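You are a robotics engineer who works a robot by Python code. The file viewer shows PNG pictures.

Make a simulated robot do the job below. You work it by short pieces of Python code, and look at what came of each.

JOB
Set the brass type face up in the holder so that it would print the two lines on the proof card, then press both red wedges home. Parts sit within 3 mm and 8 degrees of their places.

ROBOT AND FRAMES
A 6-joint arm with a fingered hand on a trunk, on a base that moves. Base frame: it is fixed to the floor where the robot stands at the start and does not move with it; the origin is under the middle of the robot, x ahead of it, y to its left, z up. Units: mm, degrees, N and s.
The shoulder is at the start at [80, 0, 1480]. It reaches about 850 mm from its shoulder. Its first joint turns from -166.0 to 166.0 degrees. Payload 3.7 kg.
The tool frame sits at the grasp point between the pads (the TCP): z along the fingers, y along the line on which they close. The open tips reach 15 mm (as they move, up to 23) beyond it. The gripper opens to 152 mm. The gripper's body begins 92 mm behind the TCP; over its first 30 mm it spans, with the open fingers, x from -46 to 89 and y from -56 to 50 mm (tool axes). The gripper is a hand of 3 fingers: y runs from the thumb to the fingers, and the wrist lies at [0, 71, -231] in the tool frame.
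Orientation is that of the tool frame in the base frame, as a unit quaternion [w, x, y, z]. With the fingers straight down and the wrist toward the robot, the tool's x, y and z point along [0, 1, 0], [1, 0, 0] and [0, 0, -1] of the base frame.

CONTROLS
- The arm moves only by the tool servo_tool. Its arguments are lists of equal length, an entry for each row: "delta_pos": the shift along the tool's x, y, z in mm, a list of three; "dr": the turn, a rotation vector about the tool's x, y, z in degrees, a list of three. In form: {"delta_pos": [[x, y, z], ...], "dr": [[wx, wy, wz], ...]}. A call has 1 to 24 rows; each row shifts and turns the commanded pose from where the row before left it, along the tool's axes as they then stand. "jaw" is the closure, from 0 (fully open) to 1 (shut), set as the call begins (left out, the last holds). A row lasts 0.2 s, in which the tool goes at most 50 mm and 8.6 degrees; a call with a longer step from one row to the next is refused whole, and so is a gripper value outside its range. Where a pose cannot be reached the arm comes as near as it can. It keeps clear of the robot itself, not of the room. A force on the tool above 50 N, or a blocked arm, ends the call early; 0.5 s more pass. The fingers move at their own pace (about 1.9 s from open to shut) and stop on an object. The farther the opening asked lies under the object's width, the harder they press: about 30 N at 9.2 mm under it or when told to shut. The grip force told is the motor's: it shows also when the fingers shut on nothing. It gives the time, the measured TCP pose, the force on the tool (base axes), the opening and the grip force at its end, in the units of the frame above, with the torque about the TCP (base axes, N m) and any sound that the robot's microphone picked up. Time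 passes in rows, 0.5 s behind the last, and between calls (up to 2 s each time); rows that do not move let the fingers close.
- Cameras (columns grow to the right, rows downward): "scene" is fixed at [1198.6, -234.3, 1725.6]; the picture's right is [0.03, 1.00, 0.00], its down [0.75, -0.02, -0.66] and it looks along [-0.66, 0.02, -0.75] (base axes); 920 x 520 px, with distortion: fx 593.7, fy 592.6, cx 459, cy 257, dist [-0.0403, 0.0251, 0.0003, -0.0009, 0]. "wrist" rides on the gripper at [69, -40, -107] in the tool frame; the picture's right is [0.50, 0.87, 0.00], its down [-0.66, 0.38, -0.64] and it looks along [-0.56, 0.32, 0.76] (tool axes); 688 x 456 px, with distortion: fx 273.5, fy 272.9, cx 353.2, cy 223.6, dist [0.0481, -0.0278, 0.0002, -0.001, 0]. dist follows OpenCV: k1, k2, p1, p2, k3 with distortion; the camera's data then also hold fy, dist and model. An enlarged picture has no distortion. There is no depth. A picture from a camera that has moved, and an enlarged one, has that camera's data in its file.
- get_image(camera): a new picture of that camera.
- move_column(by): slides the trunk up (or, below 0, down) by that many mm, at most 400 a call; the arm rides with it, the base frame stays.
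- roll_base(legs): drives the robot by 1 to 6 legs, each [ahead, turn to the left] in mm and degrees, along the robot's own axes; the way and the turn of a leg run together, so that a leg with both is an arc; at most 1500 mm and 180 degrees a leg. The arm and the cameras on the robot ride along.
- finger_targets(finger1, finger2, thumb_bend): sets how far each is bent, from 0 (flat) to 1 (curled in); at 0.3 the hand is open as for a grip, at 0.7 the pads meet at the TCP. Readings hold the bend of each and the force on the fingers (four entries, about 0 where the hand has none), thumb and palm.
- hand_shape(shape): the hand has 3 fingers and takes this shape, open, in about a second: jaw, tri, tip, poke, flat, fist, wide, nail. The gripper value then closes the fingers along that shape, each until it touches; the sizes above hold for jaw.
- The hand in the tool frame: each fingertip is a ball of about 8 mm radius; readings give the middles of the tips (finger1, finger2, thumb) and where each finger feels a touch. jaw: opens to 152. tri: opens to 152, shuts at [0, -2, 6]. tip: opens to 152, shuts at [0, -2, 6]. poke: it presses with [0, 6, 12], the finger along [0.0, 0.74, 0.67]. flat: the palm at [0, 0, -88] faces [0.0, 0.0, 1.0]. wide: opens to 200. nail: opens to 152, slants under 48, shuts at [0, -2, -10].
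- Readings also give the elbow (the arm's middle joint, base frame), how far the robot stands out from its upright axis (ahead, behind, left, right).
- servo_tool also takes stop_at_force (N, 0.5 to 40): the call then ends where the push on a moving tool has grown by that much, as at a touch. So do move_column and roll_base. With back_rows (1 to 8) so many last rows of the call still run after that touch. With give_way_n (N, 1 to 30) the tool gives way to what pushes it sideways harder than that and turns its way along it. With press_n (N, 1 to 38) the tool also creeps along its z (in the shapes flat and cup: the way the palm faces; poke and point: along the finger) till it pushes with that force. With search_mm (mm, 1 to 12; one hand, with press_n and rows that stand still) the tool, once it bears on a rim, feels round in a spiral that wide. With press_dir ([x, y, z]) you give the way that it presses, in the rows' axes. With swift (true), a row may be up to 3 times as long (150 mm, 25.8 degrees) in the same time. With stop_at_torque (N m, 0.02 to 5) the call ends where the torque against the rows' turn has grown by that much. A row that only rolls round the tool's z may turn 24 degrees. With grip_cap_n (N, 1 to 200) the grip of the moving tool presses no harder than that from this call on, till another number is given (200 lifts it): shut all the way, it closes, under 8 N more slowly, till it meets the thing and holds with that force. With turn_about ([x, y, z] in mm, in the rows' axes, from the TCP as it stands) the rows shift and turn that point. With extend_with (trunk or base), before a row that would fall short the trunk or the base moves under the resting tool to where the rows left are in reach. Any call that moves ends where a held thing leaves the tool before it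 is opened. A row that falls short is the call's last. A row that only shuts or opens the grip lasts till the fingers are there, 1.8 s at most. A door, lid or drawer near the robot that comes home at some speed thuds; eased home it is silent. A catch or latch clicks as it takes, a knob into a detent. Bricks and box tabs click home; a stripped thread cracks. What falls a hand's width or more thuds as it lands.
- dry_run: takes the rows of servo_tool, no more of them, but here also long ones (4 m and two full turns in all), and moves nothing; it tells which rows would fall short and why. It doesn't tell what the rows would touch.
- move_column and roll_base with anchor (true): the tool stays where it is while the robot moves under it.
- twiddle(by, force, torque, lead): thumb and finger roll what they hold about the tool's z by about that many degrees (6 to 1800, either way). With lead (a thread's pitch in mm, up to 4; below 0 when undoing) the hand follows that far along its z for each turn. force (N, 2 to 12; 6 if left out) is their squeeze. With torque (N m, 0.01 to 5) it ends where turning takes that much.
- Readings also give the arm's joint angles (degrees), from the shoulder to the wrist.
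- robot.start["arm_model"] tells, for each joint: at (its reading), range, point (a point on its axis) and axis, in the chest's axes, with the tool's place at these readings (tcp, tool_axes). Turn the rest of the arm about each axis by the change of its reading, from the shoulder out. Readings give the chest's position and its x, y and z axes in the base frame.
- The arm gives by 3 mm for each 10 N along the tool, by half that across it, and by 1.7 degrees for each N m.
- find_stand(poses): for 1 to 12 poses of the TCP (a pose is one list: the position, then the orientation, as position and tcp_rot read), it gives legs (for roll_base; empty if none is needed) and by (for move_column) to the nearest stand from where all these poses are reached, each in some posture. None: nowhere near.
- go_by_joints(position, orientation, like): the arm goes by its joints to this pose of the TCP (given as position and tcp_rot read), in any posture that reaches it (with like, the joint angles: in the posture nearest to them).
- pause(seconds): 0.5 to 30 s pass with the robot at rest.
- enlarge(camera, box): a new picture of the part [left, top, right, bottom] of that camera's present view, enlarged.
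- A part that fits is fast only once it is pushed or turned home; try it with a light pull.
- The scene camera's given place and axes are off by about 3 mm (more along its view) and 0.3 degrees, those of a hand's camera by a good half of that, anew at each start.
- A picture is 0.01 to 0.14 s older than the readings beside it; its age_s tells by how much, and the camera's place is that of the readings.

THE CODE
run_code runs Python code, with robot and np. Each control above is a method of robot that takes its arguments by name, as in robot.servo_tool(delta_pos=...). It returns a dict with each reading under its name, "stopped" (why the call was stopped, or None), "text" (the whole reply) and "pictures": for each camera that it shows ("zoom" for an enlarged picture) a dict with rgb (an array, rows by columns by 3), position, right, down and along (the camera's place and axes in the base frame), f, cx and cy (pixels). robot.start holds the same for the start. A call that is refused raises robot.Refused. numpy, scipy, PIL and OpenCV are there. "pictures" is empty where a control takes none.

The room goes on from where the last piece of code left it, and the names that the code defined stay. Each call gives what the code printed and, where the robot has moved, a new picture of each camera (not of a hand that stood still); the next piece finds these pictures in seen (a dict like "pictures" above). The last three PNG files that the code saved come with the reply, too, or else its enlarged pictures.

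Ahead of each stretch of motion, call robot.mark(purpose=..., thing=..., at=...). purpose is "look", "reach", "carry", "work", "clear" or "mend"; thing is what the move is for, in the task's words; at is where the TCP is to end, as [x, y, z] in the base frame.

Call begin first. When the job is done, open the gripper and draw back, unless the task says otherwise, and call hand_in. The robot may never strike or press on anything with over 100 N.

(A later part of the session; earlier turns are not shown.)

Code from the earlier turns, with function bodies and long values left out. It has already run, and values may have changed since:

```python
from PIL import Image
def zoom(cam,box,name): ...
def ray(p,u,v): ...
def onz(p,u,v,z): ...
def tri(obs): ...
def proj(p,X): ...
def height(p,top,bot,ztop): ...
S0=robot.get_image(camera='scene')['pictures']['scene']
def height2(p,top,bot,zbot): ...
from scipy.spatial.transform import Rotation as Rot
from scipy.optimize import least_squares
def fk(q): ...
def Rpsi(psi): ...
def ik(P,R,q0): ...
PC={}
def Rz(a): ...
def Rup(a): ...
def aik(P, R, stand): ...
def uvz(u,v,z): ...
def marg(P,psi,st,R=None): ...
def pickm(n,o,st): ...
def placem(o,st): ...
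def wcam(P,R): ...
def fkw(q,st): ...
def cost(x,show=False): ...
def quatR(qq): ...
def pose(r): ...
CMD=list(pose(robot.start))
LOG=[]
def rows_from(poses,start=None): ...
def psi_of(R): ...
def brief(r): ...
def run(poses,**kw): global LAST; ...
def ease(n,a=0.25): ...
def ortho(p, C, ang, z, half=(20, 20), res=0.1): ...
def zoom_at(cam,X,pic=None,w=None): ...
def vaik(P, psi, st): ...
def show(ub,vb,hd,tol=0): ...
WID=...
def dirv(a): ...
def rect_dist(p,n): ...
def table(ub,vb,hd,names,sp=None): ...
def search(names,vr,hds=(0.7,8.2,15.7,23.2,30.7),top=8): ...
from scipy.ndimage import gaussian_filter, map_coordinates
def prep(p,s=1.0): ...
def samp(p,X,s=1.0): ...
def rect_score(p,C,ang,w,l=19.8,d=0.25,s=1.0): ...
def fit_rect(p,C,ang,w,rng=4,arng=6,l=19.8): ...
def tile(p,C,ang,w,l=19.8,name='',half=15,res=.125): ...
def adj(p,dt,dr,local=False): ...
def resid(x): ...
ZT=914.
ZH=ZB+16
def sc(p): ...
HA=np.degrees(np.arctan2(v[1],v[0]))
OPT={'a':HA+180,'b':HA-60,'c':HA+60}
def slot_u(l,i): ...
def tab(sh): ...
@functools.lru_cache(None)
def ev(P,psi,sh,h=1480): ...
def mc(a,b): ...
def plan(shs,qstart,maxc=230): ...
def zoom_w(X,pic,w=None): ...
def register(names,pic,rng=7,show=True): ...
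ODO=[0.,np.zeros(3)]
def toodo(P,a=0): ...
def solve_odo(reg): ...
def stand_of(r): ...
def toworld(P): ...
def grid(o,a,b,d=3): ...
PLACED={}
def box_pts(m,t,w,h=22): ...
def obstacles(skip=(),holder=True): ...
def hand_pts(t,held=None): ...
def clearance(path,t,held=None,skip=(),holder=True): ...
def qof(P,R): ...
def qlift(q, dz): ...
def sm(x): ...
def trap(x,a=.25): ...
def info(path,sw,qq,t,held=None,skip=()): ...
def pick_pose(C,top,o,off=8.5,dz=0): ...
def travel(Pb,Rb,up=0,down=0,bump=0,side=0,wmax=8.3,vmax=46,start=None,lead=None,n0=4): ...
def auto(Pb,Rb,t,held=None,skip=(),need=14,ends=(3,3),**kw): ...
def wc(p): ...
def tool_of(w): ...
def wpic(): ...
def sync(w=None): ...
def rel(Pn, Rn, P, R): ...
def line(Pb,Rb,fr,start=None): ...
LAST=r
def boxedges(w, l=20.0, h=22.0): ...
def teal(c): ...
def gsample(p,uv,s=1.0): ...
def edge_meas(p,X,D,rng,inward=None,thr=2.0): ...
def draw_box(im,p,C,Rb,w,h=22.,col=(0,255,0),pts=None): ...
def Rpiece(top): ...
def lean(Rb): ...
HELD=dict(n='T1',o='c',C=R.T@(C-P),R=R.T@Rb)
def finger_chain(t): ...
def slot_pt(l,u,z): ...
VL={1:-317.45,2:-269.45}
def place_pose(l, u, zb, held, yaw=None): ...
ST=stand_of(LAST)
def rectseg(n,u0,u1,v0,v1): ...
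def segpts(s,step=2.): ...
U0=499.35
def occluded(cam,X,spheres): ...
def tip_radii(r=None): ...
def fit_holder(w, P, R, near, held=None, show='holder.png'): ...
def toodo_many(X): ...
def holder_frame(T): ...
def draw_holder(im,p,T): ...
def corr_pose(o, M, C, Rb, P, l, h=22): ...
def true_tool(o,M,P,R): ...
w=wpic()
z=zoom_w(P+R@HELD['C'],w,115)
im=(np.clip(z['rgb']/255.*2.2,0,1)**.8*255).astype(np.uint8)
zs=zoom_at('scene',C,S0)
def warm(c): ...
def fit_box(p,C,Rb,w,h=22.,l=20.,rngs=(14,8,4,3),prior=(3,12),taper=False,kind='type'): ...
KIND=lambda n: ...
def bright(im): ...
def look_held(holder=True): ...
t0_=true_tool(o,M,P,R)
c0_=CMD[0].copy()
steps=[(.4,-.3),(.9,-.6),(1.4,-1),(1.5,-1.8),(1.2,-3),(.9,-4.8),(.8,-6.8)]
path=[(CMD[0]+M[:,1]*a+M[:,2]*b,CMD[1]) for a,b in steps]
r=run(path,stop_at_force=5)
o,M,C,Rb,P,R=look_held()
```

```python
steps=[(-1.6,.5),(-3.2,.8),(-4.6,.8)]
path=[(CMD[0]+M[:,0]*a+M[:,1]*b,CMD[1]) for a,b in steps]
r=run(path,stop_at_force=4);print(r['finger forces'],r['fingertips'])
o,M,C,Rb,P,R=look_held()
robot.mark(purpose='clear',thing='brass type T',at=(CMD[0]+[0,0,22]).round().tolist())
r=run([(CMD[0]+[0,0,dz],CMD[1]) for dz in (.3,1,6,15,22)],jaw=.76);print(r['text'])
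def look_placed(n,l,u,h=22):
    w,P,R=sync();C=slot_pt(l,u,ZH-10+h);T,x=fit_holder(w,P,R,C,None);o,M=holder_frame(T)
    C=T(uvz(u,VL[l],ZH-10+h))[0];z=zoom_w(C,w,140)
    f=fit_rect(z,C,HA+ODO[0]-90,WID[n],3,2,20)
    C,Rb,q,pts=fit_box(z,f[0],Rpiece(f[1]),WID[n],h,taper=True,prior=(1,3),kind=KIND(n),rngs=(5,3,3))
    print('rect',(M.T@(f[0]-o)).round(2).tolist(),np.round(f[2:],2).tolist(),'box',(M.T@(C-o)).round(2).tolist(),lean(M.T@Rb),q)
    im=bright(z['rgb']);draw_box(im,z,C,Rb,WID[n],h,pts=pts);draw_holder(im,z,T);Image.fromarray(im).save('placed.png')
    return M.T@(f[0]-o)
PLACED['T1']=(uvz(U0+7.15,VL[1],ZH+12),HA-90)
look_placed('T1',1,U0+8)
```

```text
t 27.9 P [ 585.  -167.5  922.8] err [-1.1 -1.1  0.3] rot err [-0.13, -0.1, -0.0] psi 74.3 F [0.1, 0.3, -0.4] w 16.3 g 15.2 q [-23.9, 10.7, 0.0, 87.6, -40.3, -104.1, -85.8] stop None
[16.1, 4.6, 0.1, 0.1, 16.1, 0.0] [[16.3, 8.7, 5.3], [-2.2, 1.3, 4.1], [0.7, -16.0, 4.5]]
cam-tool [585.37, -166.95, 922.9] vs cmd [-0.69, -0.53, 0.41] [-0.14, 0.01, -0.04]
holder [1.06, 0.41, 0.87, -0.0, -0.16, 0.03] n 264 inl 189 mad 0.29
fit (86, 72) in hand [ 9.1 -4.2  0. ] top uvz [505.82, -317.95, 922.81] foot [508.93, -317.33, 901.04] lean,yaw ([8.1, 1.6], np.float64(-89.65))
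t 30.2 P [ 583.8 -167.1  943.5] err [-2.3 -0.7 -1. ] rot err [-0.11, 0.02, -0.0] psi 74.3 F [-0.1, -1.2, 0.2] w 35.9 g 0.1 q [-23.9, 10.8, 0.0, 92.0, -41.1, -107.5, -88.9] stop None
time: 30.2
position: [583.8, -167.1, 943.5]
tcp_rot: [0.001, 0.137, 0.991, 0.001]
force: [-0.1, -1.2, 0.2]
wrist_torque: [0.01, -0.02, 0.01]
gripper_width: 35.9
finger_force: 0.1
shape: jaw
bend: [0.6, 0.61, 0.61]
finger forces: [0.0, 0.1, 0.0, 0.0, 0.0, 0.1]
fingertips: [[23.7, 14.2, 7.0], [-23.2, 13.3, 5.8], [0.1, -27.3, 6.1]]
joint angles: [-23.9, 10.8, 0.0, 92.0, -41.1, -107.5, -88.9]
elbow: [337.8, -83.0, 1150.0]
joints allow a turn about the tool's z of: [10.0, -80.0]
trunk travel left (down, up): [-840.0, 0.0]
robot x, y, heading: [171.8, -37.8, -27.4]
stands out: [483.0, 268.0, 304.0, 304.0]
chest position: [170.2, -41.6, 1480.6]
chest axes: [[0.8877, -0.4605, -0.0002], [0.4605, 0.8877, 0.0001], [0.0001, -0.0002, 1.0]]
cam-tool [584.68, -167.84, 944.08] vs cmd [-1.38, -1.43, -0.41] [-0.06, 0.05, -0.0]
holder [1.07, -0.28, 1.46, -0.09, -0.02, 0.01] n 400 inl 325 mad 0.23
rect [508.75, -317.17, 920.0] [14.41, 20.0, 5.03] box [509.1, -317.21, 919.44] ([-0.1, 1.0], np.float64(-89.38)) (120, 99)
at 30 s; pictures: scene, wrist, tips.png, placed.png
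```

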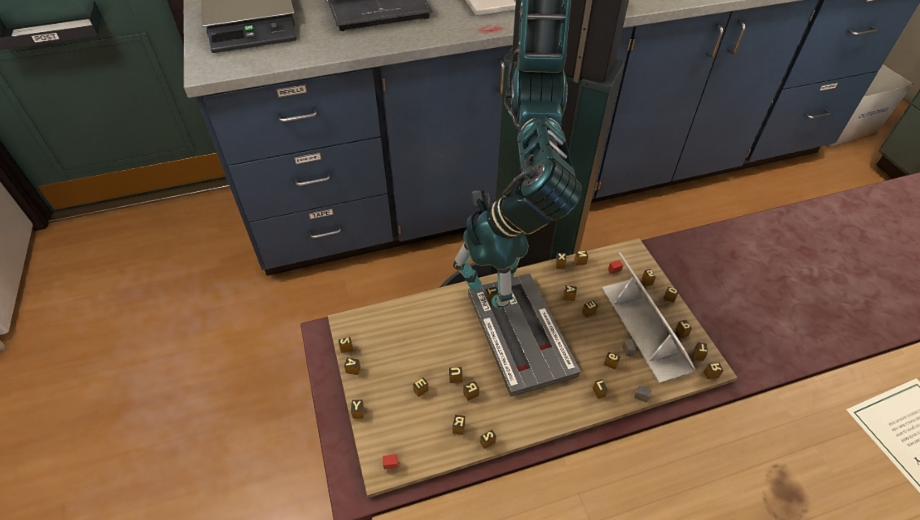

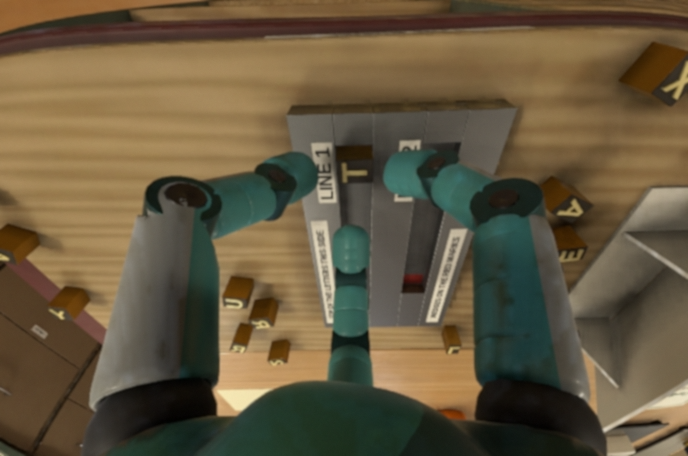

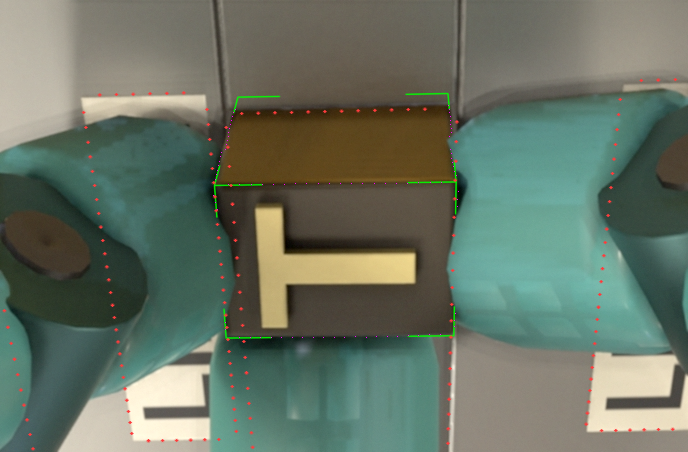

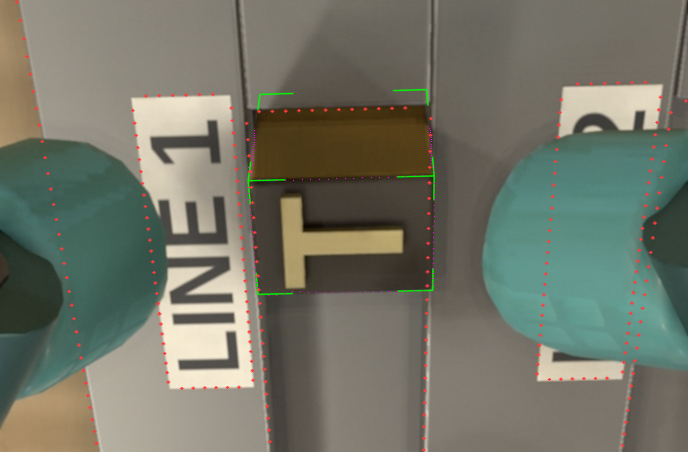

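```python
ODO[1]=np.array([.8,-3.8,-.1]);PLACED['T1']=(uvz(508.8,VL[1],ZH+12),HA-90)
def resync(g=.7):
    w=wpic();P,R=tool_of(w);Pm,Rm=pose(LAST);e=(P+Pm)/2-CMD[0];CMD[0]=CMD[0]+g*e
    CMD[1]=Rot.from_rotvec(g*Rot.from_matrix(R@CMD[1].T).as_rotvec()).as_matrix()@CMD[1]
def hand_pts(t,held=None):
    P=[]
    for al,ti in zip((30,150,270),t if np.ndim(t) else (t,t,t)):
        ch=np.array(finger_chain(ti),float)
        for a,b in zip(ch[:-1],ch[1:]):
            for f in np.linspace(0,1,7): r,z,rad=a+(b-a)*f;P.append([r*np.cos(np.radians(al)),r*np.sin(np.radians(al)),z,rad])
    P+=[[0,0,-135,58],[69,-40,-112,22]]
    if held is not None: P+=[[held[0]+x,held[1]+y,held[2]+z,6] for x in(-6,6) for y in(-6,6) for z in (6,17)]
    return np.array(P)
def travel(Pb,Rb,up=0,down=0,bump=0,side=0,wmax=8.3,vmax=48,start=None,n0=4,nmax=24,n3=4.,l3=2.4,l1=None):
    Pa,Ra=start or CMD;qa=qof(Pa,Ra);qb=qof(Pb,Rb);q1=qlift(qa,up);q2=qlift(qb,down)
    n1=0 if up==0 else (2.5 if up<=30 else 3.5)
    if down==0: n3=l3=0
    if l1 is None: l1=n1*.6
    ang=max(np.abs(qb-qa)[6]*.8,np.degrees(Rot.from_matrix(Ra.T@Rb).magnitude()))
    left=qb[0]<qa[0]
    for w,vm in ((wmax,vmax),(10,55),(12,60),(14,65),(16,70),(19,75),(22,85),(25,100)):
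      for n in range(max(n0,int(ang/w+l1+l3)),nmax+1):
        n2=n-l1-l3
        if n2<2: continue
        path=[];qq=[]
        for k in range(1,n+1):
            x=(k-l1)/n2;a=min(.35,2.8/n2)
            f1=sm(k/n1) if n1 else 1;f3=1-sm((n-k)/n3) if n3 else 0
            fs=trap((x-side)/(1-side),.35 if side else a) if left else trap(x/(1-side),.35 if side else a)
            so=side*.4;fo=trap(x/(1-so),a) if left else trap((x-so)/(1-so),a)
            f2=np.full(7,fo);f2[0]=fs
            q=qa+(q1-qa)*f1+(q2-q1)*f2+(qb-q2)*f3;b=np.sin(np.pi*trap(x,a))
            if bump:
                P,R=fkw(q,ST);m=qof(P+[0,0,bump*b],R);q[1],q[3]=m[1],m[3]
            qq.append(q);path.append(fkw(q,ST))
        path[-1]=(np.array(Pb,float),Rb)
        dp,dr=rows_from(path,(Pa,Ra))
        if np.linalg.norm(dp,axis=1).max()<=vm and np.linalg.norm(dr,axis=1).max()<=w: return path,w>8.5,np.array(qq)
    raise Exception('no timing')
def dense(path,start):
    out=[]
    for a,b in zip([start]+path[:-1],path): out+=line(b[0],b[1],[.5,1],a)
    return out
def auto(Pb,Rb,t,held=None,skip=(),need=10,ends=(3,3),**kw):
    best=None;start=kw.get('start') or tuple(CMD)
    for bump,side in sorted([(b,s) for b in (0,12,25,40,60,85) for s in (0,.2,.35,.5,.6)],key=lambda x:x[0]+x[1]*70):
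        try: path,sw,qq=travel(Pb,Rb,bump=bump,side=side,**kw)
        except Exception: continue
        cl=clearance(dense(path,start),t,held,skip);m=min([d-(6 if l=='card' else 0) for d,l in cl[2*ends[0]-1:len(cl)-2*ends[1]]]+[99])
        if best is None or m>best[0]: best=(m,bump,side,path,sw,qq)
        if m>=need: break
    print('bump,side',best[1:3],'clear',best[0]);return best[3:]
def info(path,sw,qq,t,held=None,skip=(),dry=False):
    dp,dr=rows_from(path)
    print('rows',len(path),'swift',sw,'maxrot',np.linalg.norm(dr,axis=1).max().round(1),'maxtilt',round(max(np.degrees(np.arccos(-R[2,2].clip(-1,1))) for P,R in path)),'q6min',qq[:,5].min().round(1),'q7',qq[0,6].round(),qq[-1,6].round(),'q4min',qq[:,3].min().round())
    cl=clearance(path,t,held,skip);print(' '.join(f'{d}{l[:2]}' if d<25 else '.' for d,l in cl))
    txt=robot.dry_run(delta_pos=dp,dr=dr)['text'];ok=txt.startswith('every row');print(txt.split('\n')[0] if ok else txt);return ok,[d for d,l in cl]
NAME=lambda n:{'G':'spacer','W':'red wedge'}.get(n[0]) or 'brass type '+{'S1':'2','S2':'2','n0':'0','n6':'6'}.get(n,n[0])
GD=4.2   # fingertip middles this far under the top
def plan_pick(n,top,o,up,off=10.,t=26.7,release=False,down=35,jaw=.76,need=10,nmax=24):
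    resync();C,a=toodo(PC[n][0],top);Pg,Rg=pick_pose(C,a,o,off,6.2-GD)
    pre=[(CMD[0]+[0,0,dz],CMD[1]) for dz in (.3,1.)] if release else []
    path,sw,qq=auto(Pg,Rg,t,up=up,down=down,start=pre[-1] if pre else None,nmax=nmax-len(pre),need=need,ends=(3 if up else 1,3))
    path=pre+path;ok,cl=info(path,sw,qq,t);return dict(n=n,top=top,o=o,path=path,sw=sw,ok=ok,cl=cl,Pg=Pg,jaw=jaw,off=off)
def do_pick(pl):
    robot.mark(purpose='reach',thing=NAME(pl['n']),at=pl['Pg'].round().tolist())
    run(pl['path'],swift=pl['sw'],jaw=pl['jaw']);return look_pick(pl)
def look_pick(pl):
    n=pl['n'];w,P,R=sync();C,a=toodo(PC[n][0],pl['top']);z=zoom_w(C-[0,0,6],w,125);h={'G':19.5,'W':20}.get(n[0],22)
    f=fit_rect(z,C,a,WID[n],3,2,20)
    C,Rb,q,pts=fit_box(z,f[0],Rpiece(f[1]),WID[n],h,taper=n[0]=='W',prior=(1,.5),kind=KIND(n),rngs=(5,3,3))
    d=C-P;print('rect',f[0]-toodo(PC[n][0])[0],np.round(f[2:],2).tolist(),'box',q,'yaw err',round((lean(Rb)[1]-(psi_of(R)-OPT[pl['o']]-90+HA)+180)%360-180,1),'off',round(-d@dirv(a+90),2),'side',round(d@dirv(a),2),'top in tool z',round(-d[2],2))
    im=bright(z['rgb']);draw_box(im,z,C,Rb,WID[n],h,pts=pts);Image.fromarray(im).save('pick.png')
    HELD.clear();HELD.update(n=n,o=pl['o'],h=h,C=R.T@(C-P),R=R.T@Rb);return d
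ST=stand_of(LOG[-2])
pl=plan_pick('A2',PC['A2'][1],'c',up=6)
if pl['ok'] and min(pl['cl'])>=2: do_pick(pl)
```

```text
bump,side (0, 0) clear 13
rows 24 swift True maxrot 13.7 maxtilt 52 q6min -108.3 q7 -89.0 128.0 q4min 92.0
13T1 15T1 15T1 14T1 18ho 20ho 23ho . . . . . . . . . 22ho 20ho 20A2 18A2 17A2 9A2 4A2 4A2
every row is in reach
t 35.4 P [564.  -28.8 914.9] err [ 0.7 -0.1 -1. ] rot err [0.15, 0.07, -0.11] psi -130.6 F [-0.7, -0.5, 0.3] w 36.5 g 0.0 q [-26.2, -3.9, 0.0, 103.6, 31.1, -74.2, 127.7] stop None
cam-tool [564.32, -28.15, 915.3] vs cmd [1.05, 0.56, -0.6] [0.15, 0.05, -0.1]
rect [0.1 1.6 0. ] [15.44, 20.12, 6.03] box (139, 134) yaw err 0.2 off 7.97 side 0.84 top in tool z 3.21
at 35 s; pictures: scene, wrist, pick.png
```

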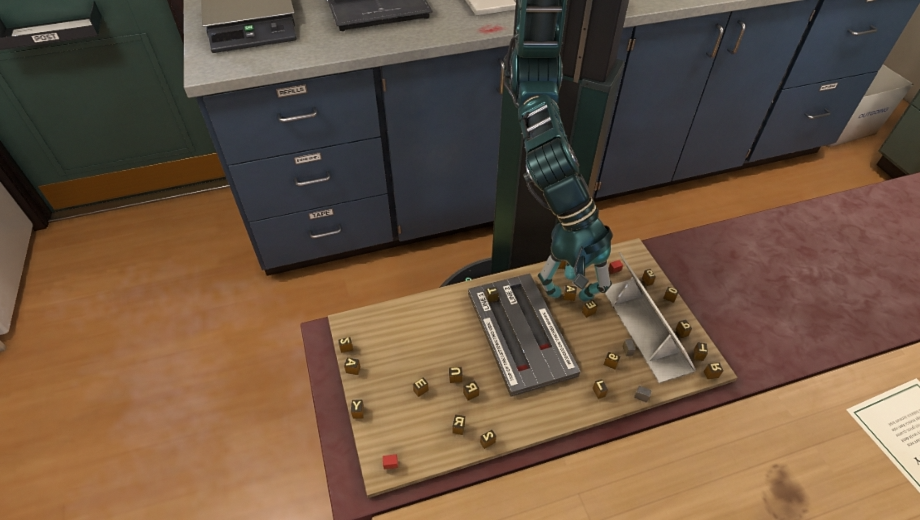

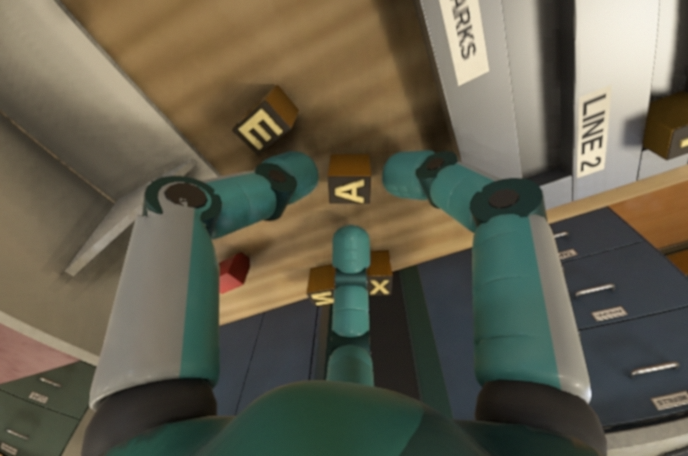

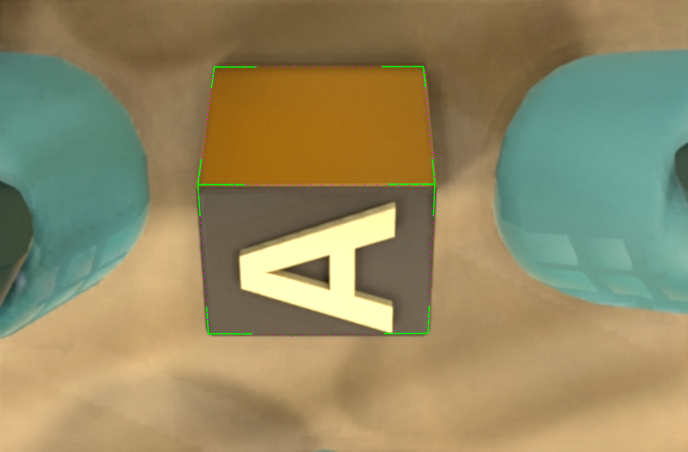

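```python
w=wpic();P,R=tool_of(w)
REG4=register(['A2','E2'],w,4)
T,x=fit_holder(w,P,R,toodo(uvz(520,-270,908))[0]);o,M=holder_frame(T)
C,a=toodo(*PC['A2']);z=zoom_w(C-[0,0,6],w,125)
print('A2 by holder fit',T(PC['A2'][0]), 'E2',T(PC['E2'][0]),[REG4[n][1][0] for n in REG4])
for dl in (0,.2,.3,.4):
    f=REG4['A2'][1];Cb,Rb,q,pts=fit_box(z,f[0],Rpiece(f[1]),WID['A2']-dl,22-dl,20-dl,prior=(5,.5),rngs=(5,3,3));print(dl,Cb.round(2).tolist(),lean(Rb),q)
for dl,dh in ((.3,0),(.3,.6),(.3,1)):
    Cb,Rb,q,pts=fit_box(z,f[0],Rpiece(f[1]),WID['A2']-dl,22-dh,20-dl,prior=(5,10),rngs=(5,3,3));print(dl,dh,Cb.round(2).tolist(),lean(Rb),q)
```

```text
A2 [0.1 1.6 0. ] 0.1 [15.41, 20.09, 6.15]
E2 [0.7 1.9 0. ] 0.1 [13.26, 19.89, 4.65]
holder [0.32, 1.25, 0.1, 0.24, 0.15, 0.07] n 257 inl 180 mad 0.29
A2 by holder fit [[573.3 -29.3 914.4]] E2 [[607.7  -0.3 914.4]] [array([573.2, -28.9, 913.9]), array([608.2,   0.3, 913.9])]
0 [572.17, -28.76, 912.2] ([-0.5, -0.2], np.float64(79.46)) (139, 125)
0.2 [572.82, -28.89, 913.15] ([-0.6, -0.2], np.float64(79.51)) (139, 121)
0.3 [573.17, -28.96, 913.65] ([-0.5, -0.2], np.float64(79.5)) (139, 126)
0.4 [573.55, -29.05, 914.23] ([-0.5, -0.2], np.float64(79.5)) (139, 131)
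0.3 0 [573.25, -28.99, 913.89] ([-0.1, -0.2], np.float64(79.5)) (139, 131)
0.3 0.6 [573.21, -28.98, 913.71] ([-0.9, -0.2], np.float64(79.51)) (139, 126)
0.3 1 [573.25, -28.98, 913.71] ([-1.5, -0.0], np.float64(79.51)) (139, 108)
at 35 s; pictures: tiles.png
```

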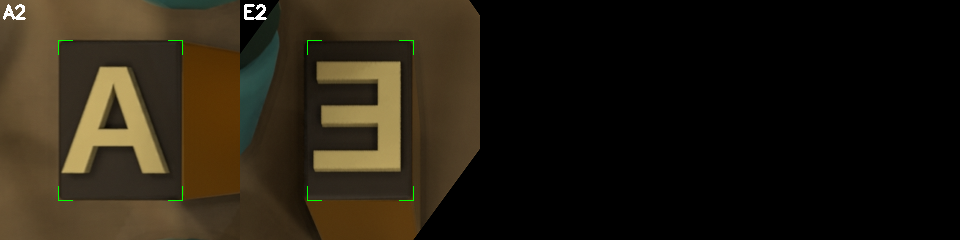

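```python
_fit_box=fit_box
def fit_box(p,C,Rb,w,h=22.,**kw): return _fit_box(p,C,Rb,w-.35,h,19.65,**kw)
look_pick(pl)
PINCH={'a':('finger1','finger2'),'b':('finger2','thumb_bend'),'c':('finger1','thumb_bend')}
def pinch(o,val=.7):
    global LAST
    r=robot.finger_targets(**{k:val for k in PINCH[o]});LAST=r;LOG.append(r)
    print('t',r['time'],'bend',r['bend'],'forces',r['finger forces'],'tips',r['fingertips'],'touch',r.get('touch'),'g',r['finger_force'],'F',r['force'],r['stopped']);return r
r=pinch('c')
o,M,C,Rb,P,R=look_held(False)
```

```text
cam-tool [564.32, -28.15, 915.3] vs cmd [1.05, 0.56, -0.6] [0.15, 0.05, -0.1]
rect [0.1 1.6 0. ] [15.44, 20.12, 5.99] box (139, 122) yaw err 0.1 off 9.1 side 0.79 top in tool z 1.18
t 36.7 bend [0.57, 0.61, 0.7] forces [6.8, 0.0, 0.1, 0.0, 7.1, 0.1] tips [[25.6, 14.3, 11.8], [-23.2, 13.3, 5.8], [0.5, -3.9, 5.7]] touch [[20.2, 12.0, 10.9], None, [5.2, -3.3, 9.1]] g 7.1 F [-0.4, 0.7, 0.5] None
cam-tool [564.43, -27.84, 915.7] vs cmd [1.16, 0.87, -0.2] [0.06, -0.01, -0.08]
fit (10, 7) in hand [ 4.9 -2.4  5.8] [569.8 -29.2 909.9] ([-7.0, -2.1], np.float64(78.26))
at 37 s; pictures: scene, wrist, pick.png, tips.png
```

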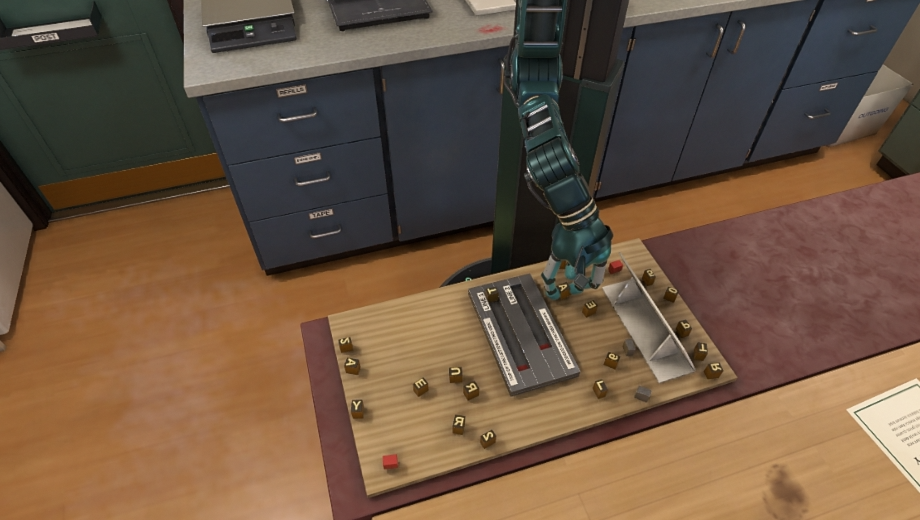

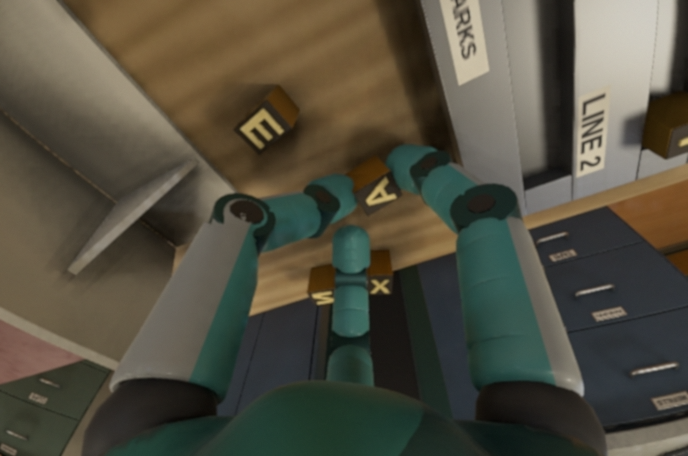

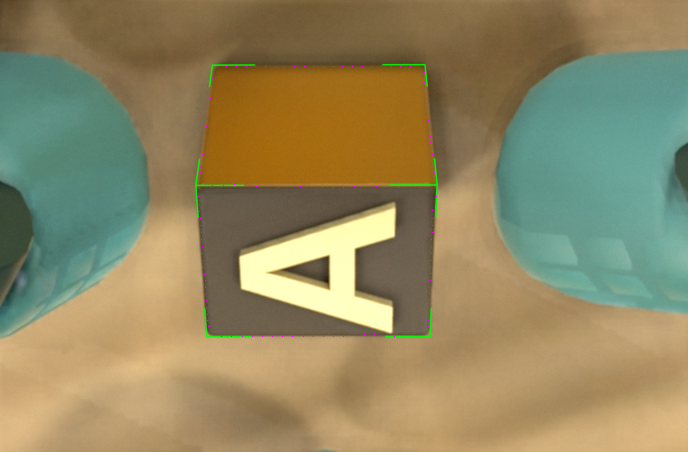

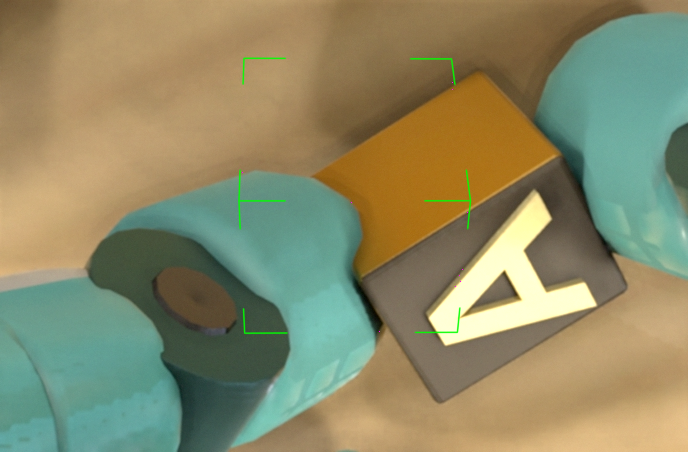

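```python
w=wpic();P,R=tool_of(w);z=zoom_w(P+R@[12,3,8],w,125);Image.fromarray(bright(z['rgb'])).save('tips.png')
print(z['cx'],z['cy'],z['f'])
def pnp(z,pts,Xs,C,Rb):
    f=lambda x:(proj(z,C+x[:3]+np.array(Xs)@(Rot.from_rotvec(x[3:]).as_matrix()@Rb).T)-pts).ravel()
    s=least_squares(f,np.zeros(6));return C+s.x[:3],Rot.from_rotvec(s.x[3:]).as_matrix()@Rb,s.fun
zs=zoom_at('scene',PC['A2'][0],S0);Image.fromarray(zs['rgb']).save('hand.png')
```

```text
248.8 449.6 1508.9
at 37 s; pictures: tips.png, hand.png
```

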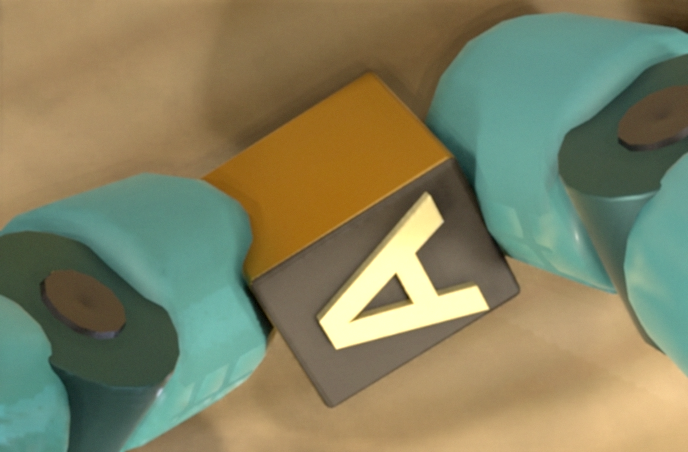

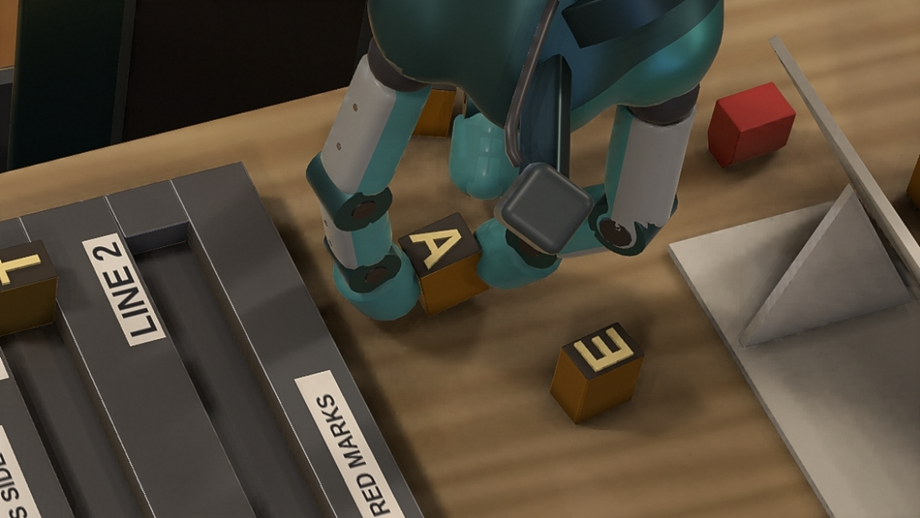

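```python
hw=WID['A2']/2-.17
Xs=[(9.83,-hw,0),(9.83,hw,0),(-9.83,hw,0),(-9.83,-hw,0),(-9.83,-hw,-22)]
pts=np.array([(250,281),(331,409),(522,293),(453,156),(371,69)],float)
C,Rb,res=pnp(z,pts,Xs,toodo(PC['A2'][0])[0],Rpiece(108));print(C,lean(Rb),res)
C,Rb,q,pts=fit_box(z,C,Rb,WID['A2'],rngs=(5,3,3));print(C,lean(Rb),q,[(C+Rb@[a,b,-22])[2].round(1) for a in(-10,10) for b in(-7.7,7.7)],C+Rb@[0,0,-22])
```

```text
[569.7 -41.9 915.7] ([-0.1, -15.7], np.float64(107.38)) [-0.2  1.5 -1.2 -0.3 -0.3 -1.4  1.1 -0.5  0.6  0.8]
[569.4 -41.8 915.3] ([-0.3, -15.7], np.float64(107.52)) (109, 89) [np.float64(891.4), np.float64(891.4), np.float64(896.9), np.float64(896.8)] [567.7 -36.1 894.1]
at 37 s; pictures: none, as the robot has not moved
```

```python
robot.mark(purpose='mend',thing='brass type A',at=CMD[0].round().tolist())
r=run([tuple(CMD)],jaw=.70,grip_cap_n=22);print(r['fingertips'],r['bend'],r['finger forces'])
w,P,R=sync();z=zoom_w(P+R@[12,3,8],w,135)
f=fit_rect(z,[567.7,-36.3,914.2],107.5,WID['A2'],4,6,20);print(f)
C,Rb,q,pts=fit_box(z,f[0],Rpiece(f[1]),WID['A2'],rngs=(5,3,3));print(C,lean(Rb),q)
im=bright(z['rgb']);draw_box(im,z,C,Rb,WID['A2']);Image.fromarray(im).save('tips.png')
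```

```text
t 38.8 P [564.1 -28.8 914.8] err [ 0.8 -0.1 -1.1] rot err [0.15, 0.07, -0.11] psi -130.6 F [-0.1, -1.1, 0.1] w 46.1 g 0.1 q [-26.2, -3.9, 0.0, 103.6, 31.1, -74.1, 127.7] stop None
[[27.3, 15.5, 5.7], [-28.2, 16.6, 6.8], [0.3, -30.5, 5.9]] [0.58, 0.58, 0.58] [0.2, 0.1, 0.1, 0.0, 0.0, 0.1]
cam-tool [564.48, -28.11, 915.15] vs cmd [1.21, 0.6, -0.75] [0.12, 0.01, -0.1]
(array([570.1, -40. , 914.2]), np.float64(98.39578629247453), np.float64(15.403148246263282), np.float64(20.089070042906652), np.float64(5.286752290709232))
[570.2 -40.  914.3] ([-0.2, 0.0], np.float64(98.15)) (139, 128)
at 39 s; pictures: scene, wrist, tips.png
```

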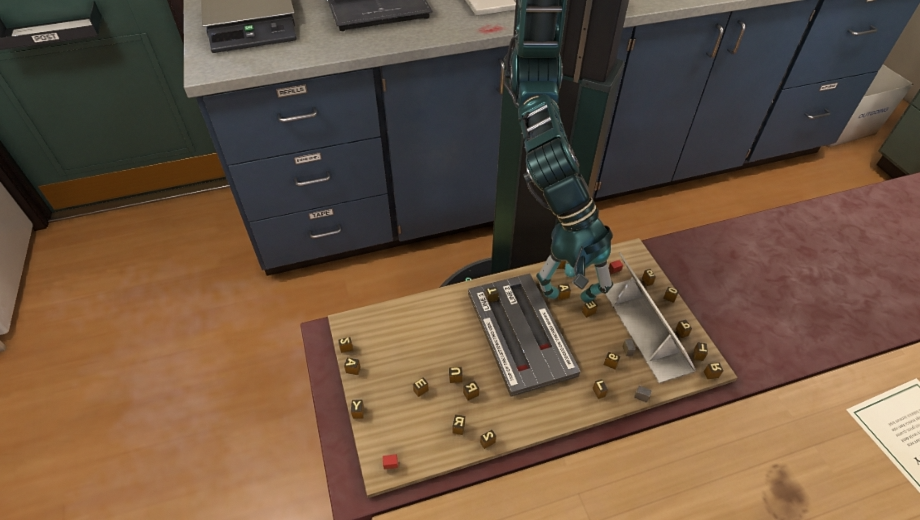

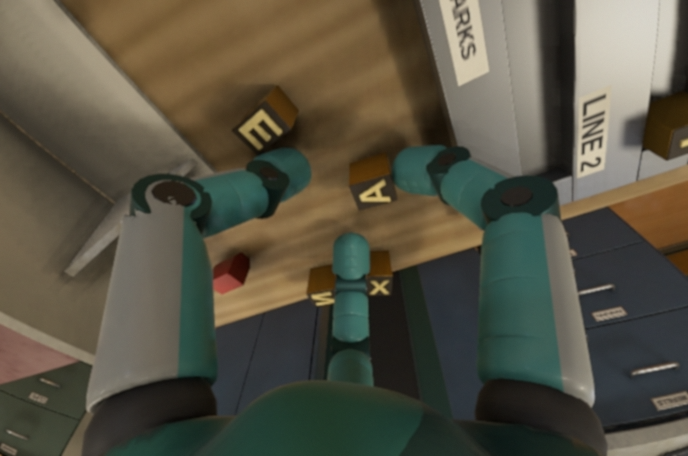

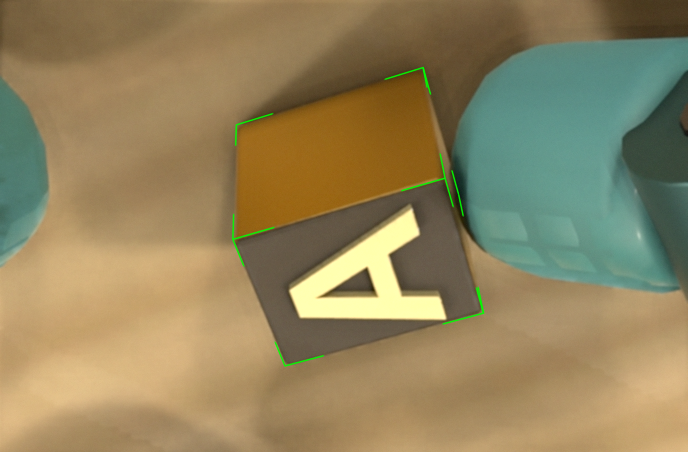

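```python
PC['A2']=(np.r_[toworld(C)[:2],ZT],lean(Rb)[1]-ODO[0]);pl.update(top=PC['A2'][1])
Pg,Rg=pick_pose(C,lean(Rb)[1],'c',9.5,6.2-GD);Pc,Rc=rel(Pg,Rg,P,R)
path=line(Pc,Rc,[.2,.55,.85,1]);print(clearance([(p-CMD[0]+P,r) for p,r in path],31))
robot.mark(purpose='mend',thing='brass type A',at=Pg.round().tolist())
run(path);look_pick(pl)
def pinch(o,th=.647,fi=.66):
    global LAST
    kw={k:(th if k=='thumb_bend' else fi) for k in PINCH[o]}
    if o=='a': kw={'finger1':.652,'finger2':.652}
    r=robot.finger_targets(**kw);LAST=r;LOG.append(r)
    print('t',r['time'],'bend',r['bend'],'forces',r['finger forces'],'tips',r['fingertips'],np.round(tip_radii(),1),'touch',r.get('touch'),'g',r['finger_force'],'F',r['force'],r['stopped']);return r
```

```text
[(0, 'A2'), (4, 'A2'), (5, 'holder'), (4, 'holder')]
t 39.8 P [559.6 -42.2 916.4] err [ 0.  -0.3 -0.6] rot err [-0.39, -0.09, -0.15] psi -111.9 F [-0.3, -1.0, 0.2] w 45.3 g 0.0 q [-21.8, -1.3, 0.0, 101.1, 37.8, -87.1, 108.5] stop None
cam-tool [560.25, -41.49, 916.41] vs cmd [0.69, 0.4, -0.63] [-0.37, -0.23, -0.2]
rect [-0.4 -0.8  0. ] [15.44, 20.08, 6.15] box (140, 129) yaw err 0.2 off 9.52 side -0.63 top in tool z 2.69
at 40 s; pictures: scene, wrist, pick.png
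```

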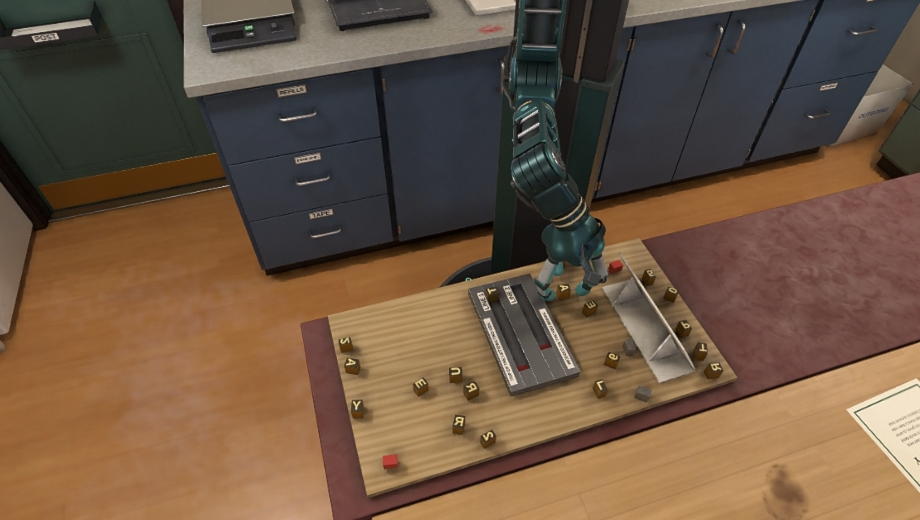

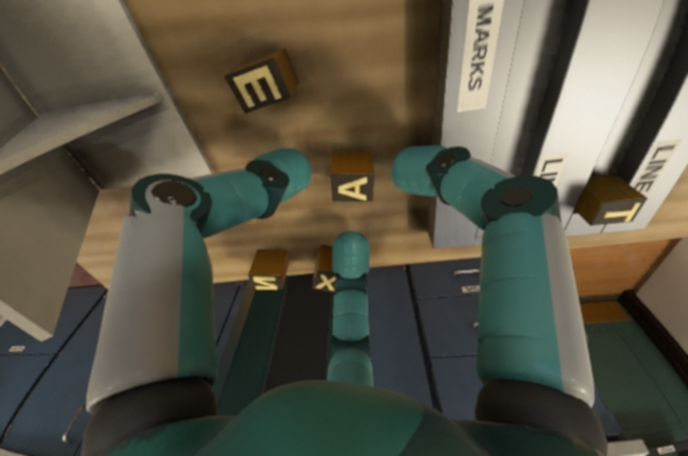

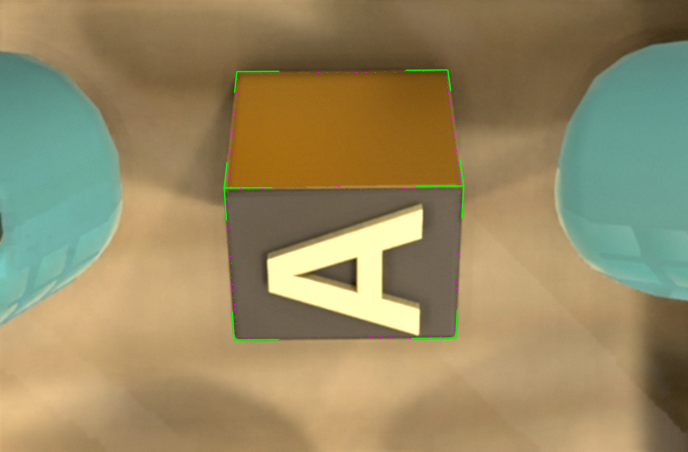

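```python
r=pinch('c')
o,M,C,Rb,P,R=look_held(False)
```

```text
t 41.1 bend [0.67, 0.58, 0.64] forces [5.5, 0.1, 0.0, 0.0, 5.3, 0.1] tips [[12.8, 6.8, 5.8], [-26.8, 15.4, 6.6], [0.1, -21.9, 7.0]] [14.5 30.9 21.9] touch [[10.5, 2.1, 7.4], None, [2.1, -17.0, 6.9]] g 4.9 F [-0.1, 0.4, 1.0] None
cam-tool [560.38, -41.36, 916.95] vs cmd [0.82, 0.54, -0.09] [-0.37, -0.21, -0.31]
fit (50, 25) in hand [ 8.  -4.7  0.7] [569.6 -40.  916.3] ([1.4, -8.0], np.float64(86.84))
at 41 s; pictures: scene, wrist, tips.png
```

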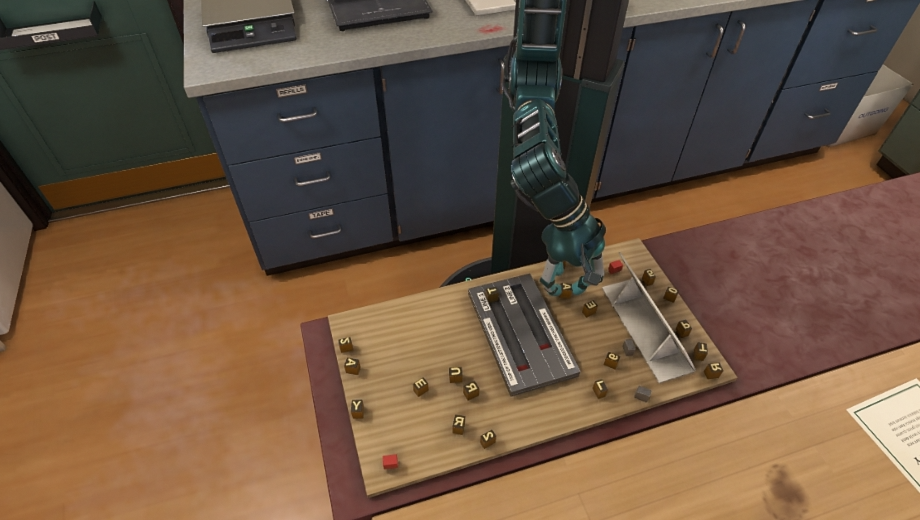

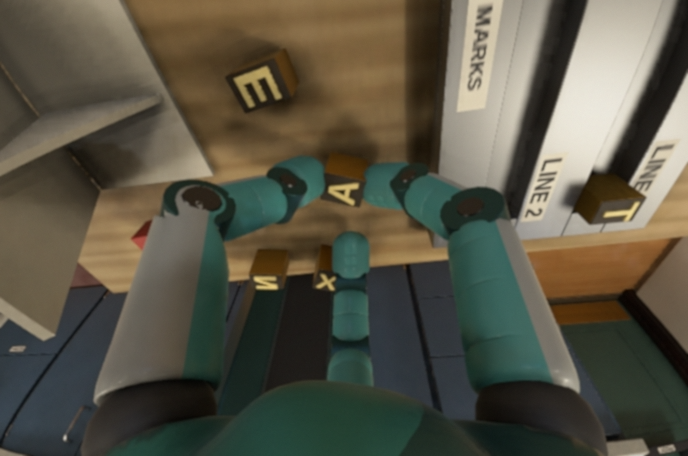

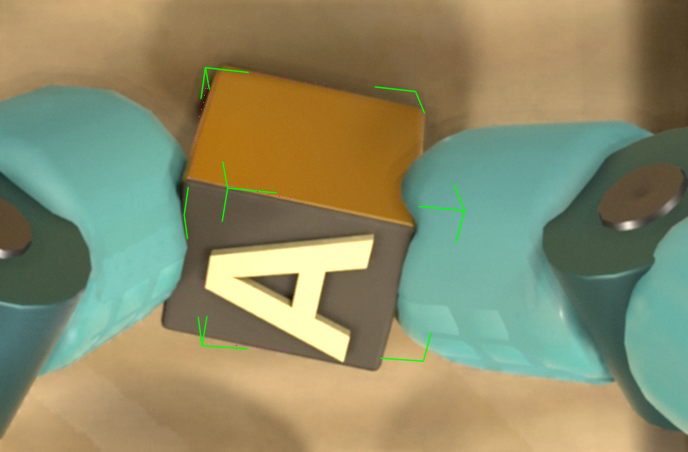

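```python
print(LAST['text'])
def search_held(yaws=range(-20,21,4),shifts=(-4,-2,0,2,4)):
    w=wpic();P,R=tool_of(w);n=HELD['n'];h=HELD['h'];C0=P+R@HELD['C'];a0=lean(R@HELD['R'])[1];z=zoom_w(C0-[0,0,6],w,125)
    f=fit_rect(z,C0,a0,WID[n],5,18,20);best=None
    for l1 in (0,-5,5):
        for l2 in (0,-5,5):
            out=fit_box(z,f[0],Rpiece(f[1])@Rot.from_rotvec(np.radians([l1,l2,0])).as_matrix(),WID[n],h,taper=n[0]=='W',prior=(1.5,8),kind=KIND(n),rngs=(10,6,4,3))
            if best is None or out[2][1]>best[2][1]: best=out
    C,Rb,q,pts=best;HELD['C'],HELD['R']=R.T@(C-P),R.T@Rb
    print('fit',q,'in hand',HELD['C'],C,'lean',lean(Rb),'turned',round((lean(Rb)[1]-a0+180)%360-180,1))
    im=bright(z['rgb']);draw_box(im,z,C,Rb,WID[n],h,pts=pts);Image.fromarray(im).save('tips.png');return C,Rb,P,R
w=wpic();P,R=tool_of(w);HELD['C']=R.T@(np.array([569.8,-40.8,914.3])-P);HELD['R']=R.T@Rpiece(98.2)
C,Rb,P,R=search_held()
```

```text
time: 41.1
position: [559.8, -42.1, 916.9]
tcp_rot: [0.004, 0.982, -0.191, 0.002]
force: [-0.1, 0.4, 1.0]
mean force: [-0.3, -0.23, 0.17]
wrist_torque: [0.03, 0.01, -0.02]
gripper_width: 17.3
finger_force: 4.9
shape: fingers
bend: [0.67, 0.58, 0.64]
finger forces: [5.5, 0.1, 0.0, 0.0, 5.3, 0.1]
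fingertips: [[12.8, 6.8, 5.8], [-26.8, 15.4, 6.6], [0.1, -21.9, 7.0]]
touch: [[10.5, 2.1, 7.4], -, [2.1, -17.0, 6.9]]
joint angles: [-21.8, -1.2, 0.0, 101.1, 37.7, -87.1, 108.7]
elbow: [268.1, -79.7, 1139.6]
trunk travel left (down, up): [-840.0, 0.0]
robot x, y, heading: [171.8, -37.8, -27.4]
stands out: [436.0, 268.0, 304.0, 304.0]
chest position: [170.0, -41.4, 1480.7]
chest axes: [[0.8877, -0.4604, 0.0], [0.4604, 0.8877, 0.0001], [-0.0001, 0.0, 1.0]]
fit (105, 93) in hand [ 5.3 -7.7  2. ] [568.2 -36.2 915. ] lean ([0.0, 4.8], np.float64(86.64)) turned -11.6
at 41 s; pictures: tips.png
```

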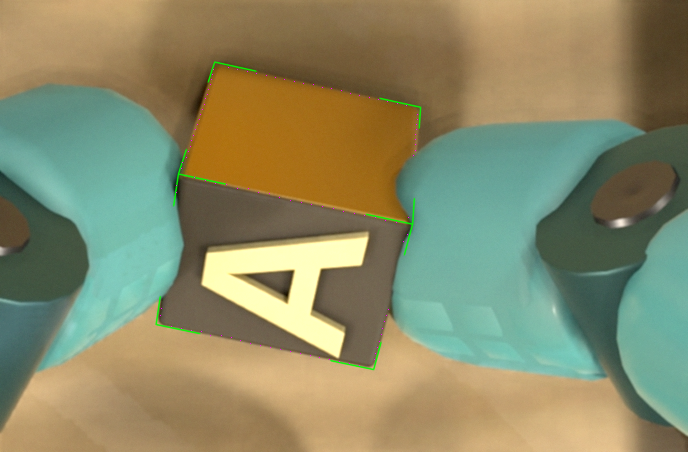

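```python
def piece_R(M,roll,leanu=0): # roll>0: top leans to +v ; leanu>0: top leans to +u
    return M@Rot.from_rotvec(np.radians([-roll,leanu,0])).as_matrix()@Rpiece(-90)
def tool_for(o,M,foot_uvz,roll,leanu=0):
    Rp=piece_R(M,roll,leanu);Rt=Rp@HELD['R'].T;fh=HELD['C']+HELD['R']@[0,0,-HELD['h']]
    return o+M@np.array(foot_uvz)-Rt@fh,Rt
def entry(l,u,s,th,g,d): return [u,VL[l]+s*(10.45-10*np.cos(np.radians(th))-g),ZH-d+10*np.sin(np.radians(th))]
def nominal_frame(): return holder_frame(lambda X:toodo_many(np.atleast_2d(X)))
def qmargin(P,R):
    q,sl,el=aik(P,R,ST);return min(q[5]+115,172-abs(q[6]),sl*1.5)
TH=7.
def plan_carry(l,u,up=34,down=24,s=None,need=9,d=-4.5):
    resync();o,M=nominal_frame();c=[]
    for s_ in ((-1,1) if s is None else (s,)):
        Ph,Rh=tool_for(o,M,entry(l,u,s_,TH,1.6,d),s_*TH);c.append((min(qmargin(Ph,Rh),qmargin(Ph+[0,0,15],Rh),6)-.2*np.degrees(np.arccos(-Rh[2,2])),s_,Ph,Rh))
    print('sides',[(x[1],round(qmargin(x[2],x[3]),1)) for x in c],'upright',round(qmargin(*tool_for(o,M,[u,VL[l],900],0)),1));_,s,Ph,Rh=max(c,key=lambda x:x[0]);t=tip_radii()
    path,sw,qq=auto(Ph,Rh,t,held=HELD['C'],skip=(HELD['n'],),up=up,down=down,need=need,ends=(3,3))
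    ok,cl=info(path,sw,qq,t,HELD['C'],(HELD['n'],));return dict(l=l,u=u,s=s,path=path,sw=sw,ok=ok,cl=cl)
def do_carry(pc):
    robot.mark(purpose='carry',thing=NAME(HELD['n']),at=(pc['path'][-1][0]-[0,0,14]).round().tolist())
    r=run(pc['path'],swift=pc['sw']);print(r['finger forces'],np.round(tip_radii(),1));return look_held()
pc=plan_carry(1,516+4+7.75)
if pc['ok'] and min(pc['cl'])>=1: o,M,C,Rb,P,R=do_carry(pc)
```

```text
sides [(-1, np.float64(14.9)), (1, np.float64(15.4))] upright 17.4
bump,side (0, 0) clear 13
rows 24 swift True maxrot 13.4 maxtilt 48 q6min -103.7 q7 110.0 -98.0 q4min 90.0
10X 18X . 23ho 16ho 16ho 21ho . . . . . . . . . 22ho 20ho 21ho 19T1 13T1 5T1 -1T1 -2T1
every row is in reach
at 41 s; pictures: scene, wrist
```

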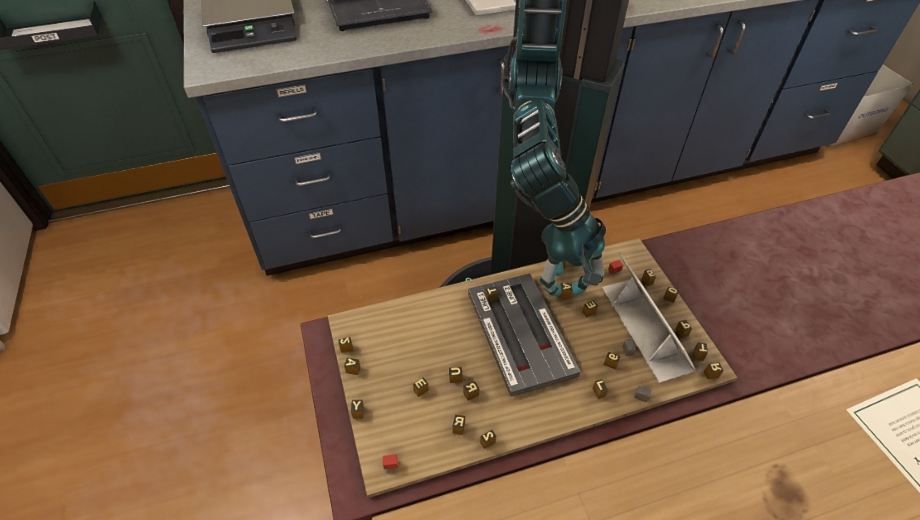

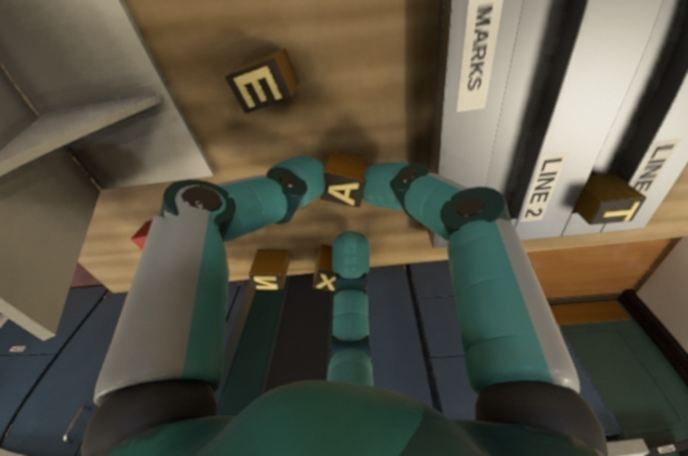

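```python
_hand_pts=hand_pts
def hand_pts(t,held=None):
    P=_hand_pts(t,None)
    if held is None: return P
    w=WID[HELD['n']]/2;B=np.array([[x,y,z] for x in(-10,-5,0,5,10) for y in(-w,0,w) for z in(-HELD['h'],-15,-8,0)])
    return np.vstack([P,np.c_[HELD['C']+B@HELD['R'].T,np.zeros(len(B))]])
pc=plan_carry(1,516+6+7.75)
if pc['ok'] and min(pc['cl'])>=3: o,M,C,Rb,P,R=do_carry(pc)
```

```text
sides [(-1, np.float64(14.9)), (1, np.float64(15.4))] upright 17.5
bump,side (0, 0) clear 14
rows 24 swift True maxrot 13.4 maxtilt 48 q6min -103.7 q7 110.0 -98.0 q4min 89.0
10X 19X . 23ho 16ho 16ho 21ho . . . . . . . . . 22ho 20ho 21ho 22T1 14T1 8T1 6T1 5ho
every row is in reach
t 46.3 P [ 603.3 -156.4  937. ] err [-0.6 -0.5 -0.7] rot err [0.03, 0.42, -0.1] psi 86.9 F [0.5, -0.1, -0.7] w 16.8 g 5.8 q [-24.6, 12.4, 0.0, 88.6, -38.3, -100.0, -97.6] stop None
[6.4, 0.0, 0.1, 0.1, 6.3, 0.1] [16.1 30.9 20.9]
cam-tool [605.44, -155.96, 935.82] vs cmd [1.5, -0.01, -1.84] [-0.13, 0.38, -0.03]
holder [1.71, 0.34, 0.1, -0.36, -0.08, -0.01] n 496 inl 404 mad 0.21
fit (98, 88) in hand [ 5.9 -6.5  1.6] top uvz [529.27, -318.01, 934.12] foot [529.32, -314.8, 912.35] lean,yaw ([0.6, 8.3], np.float64(-86.69))
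at 46 s; pictures: scene, wrist, tips.png
```

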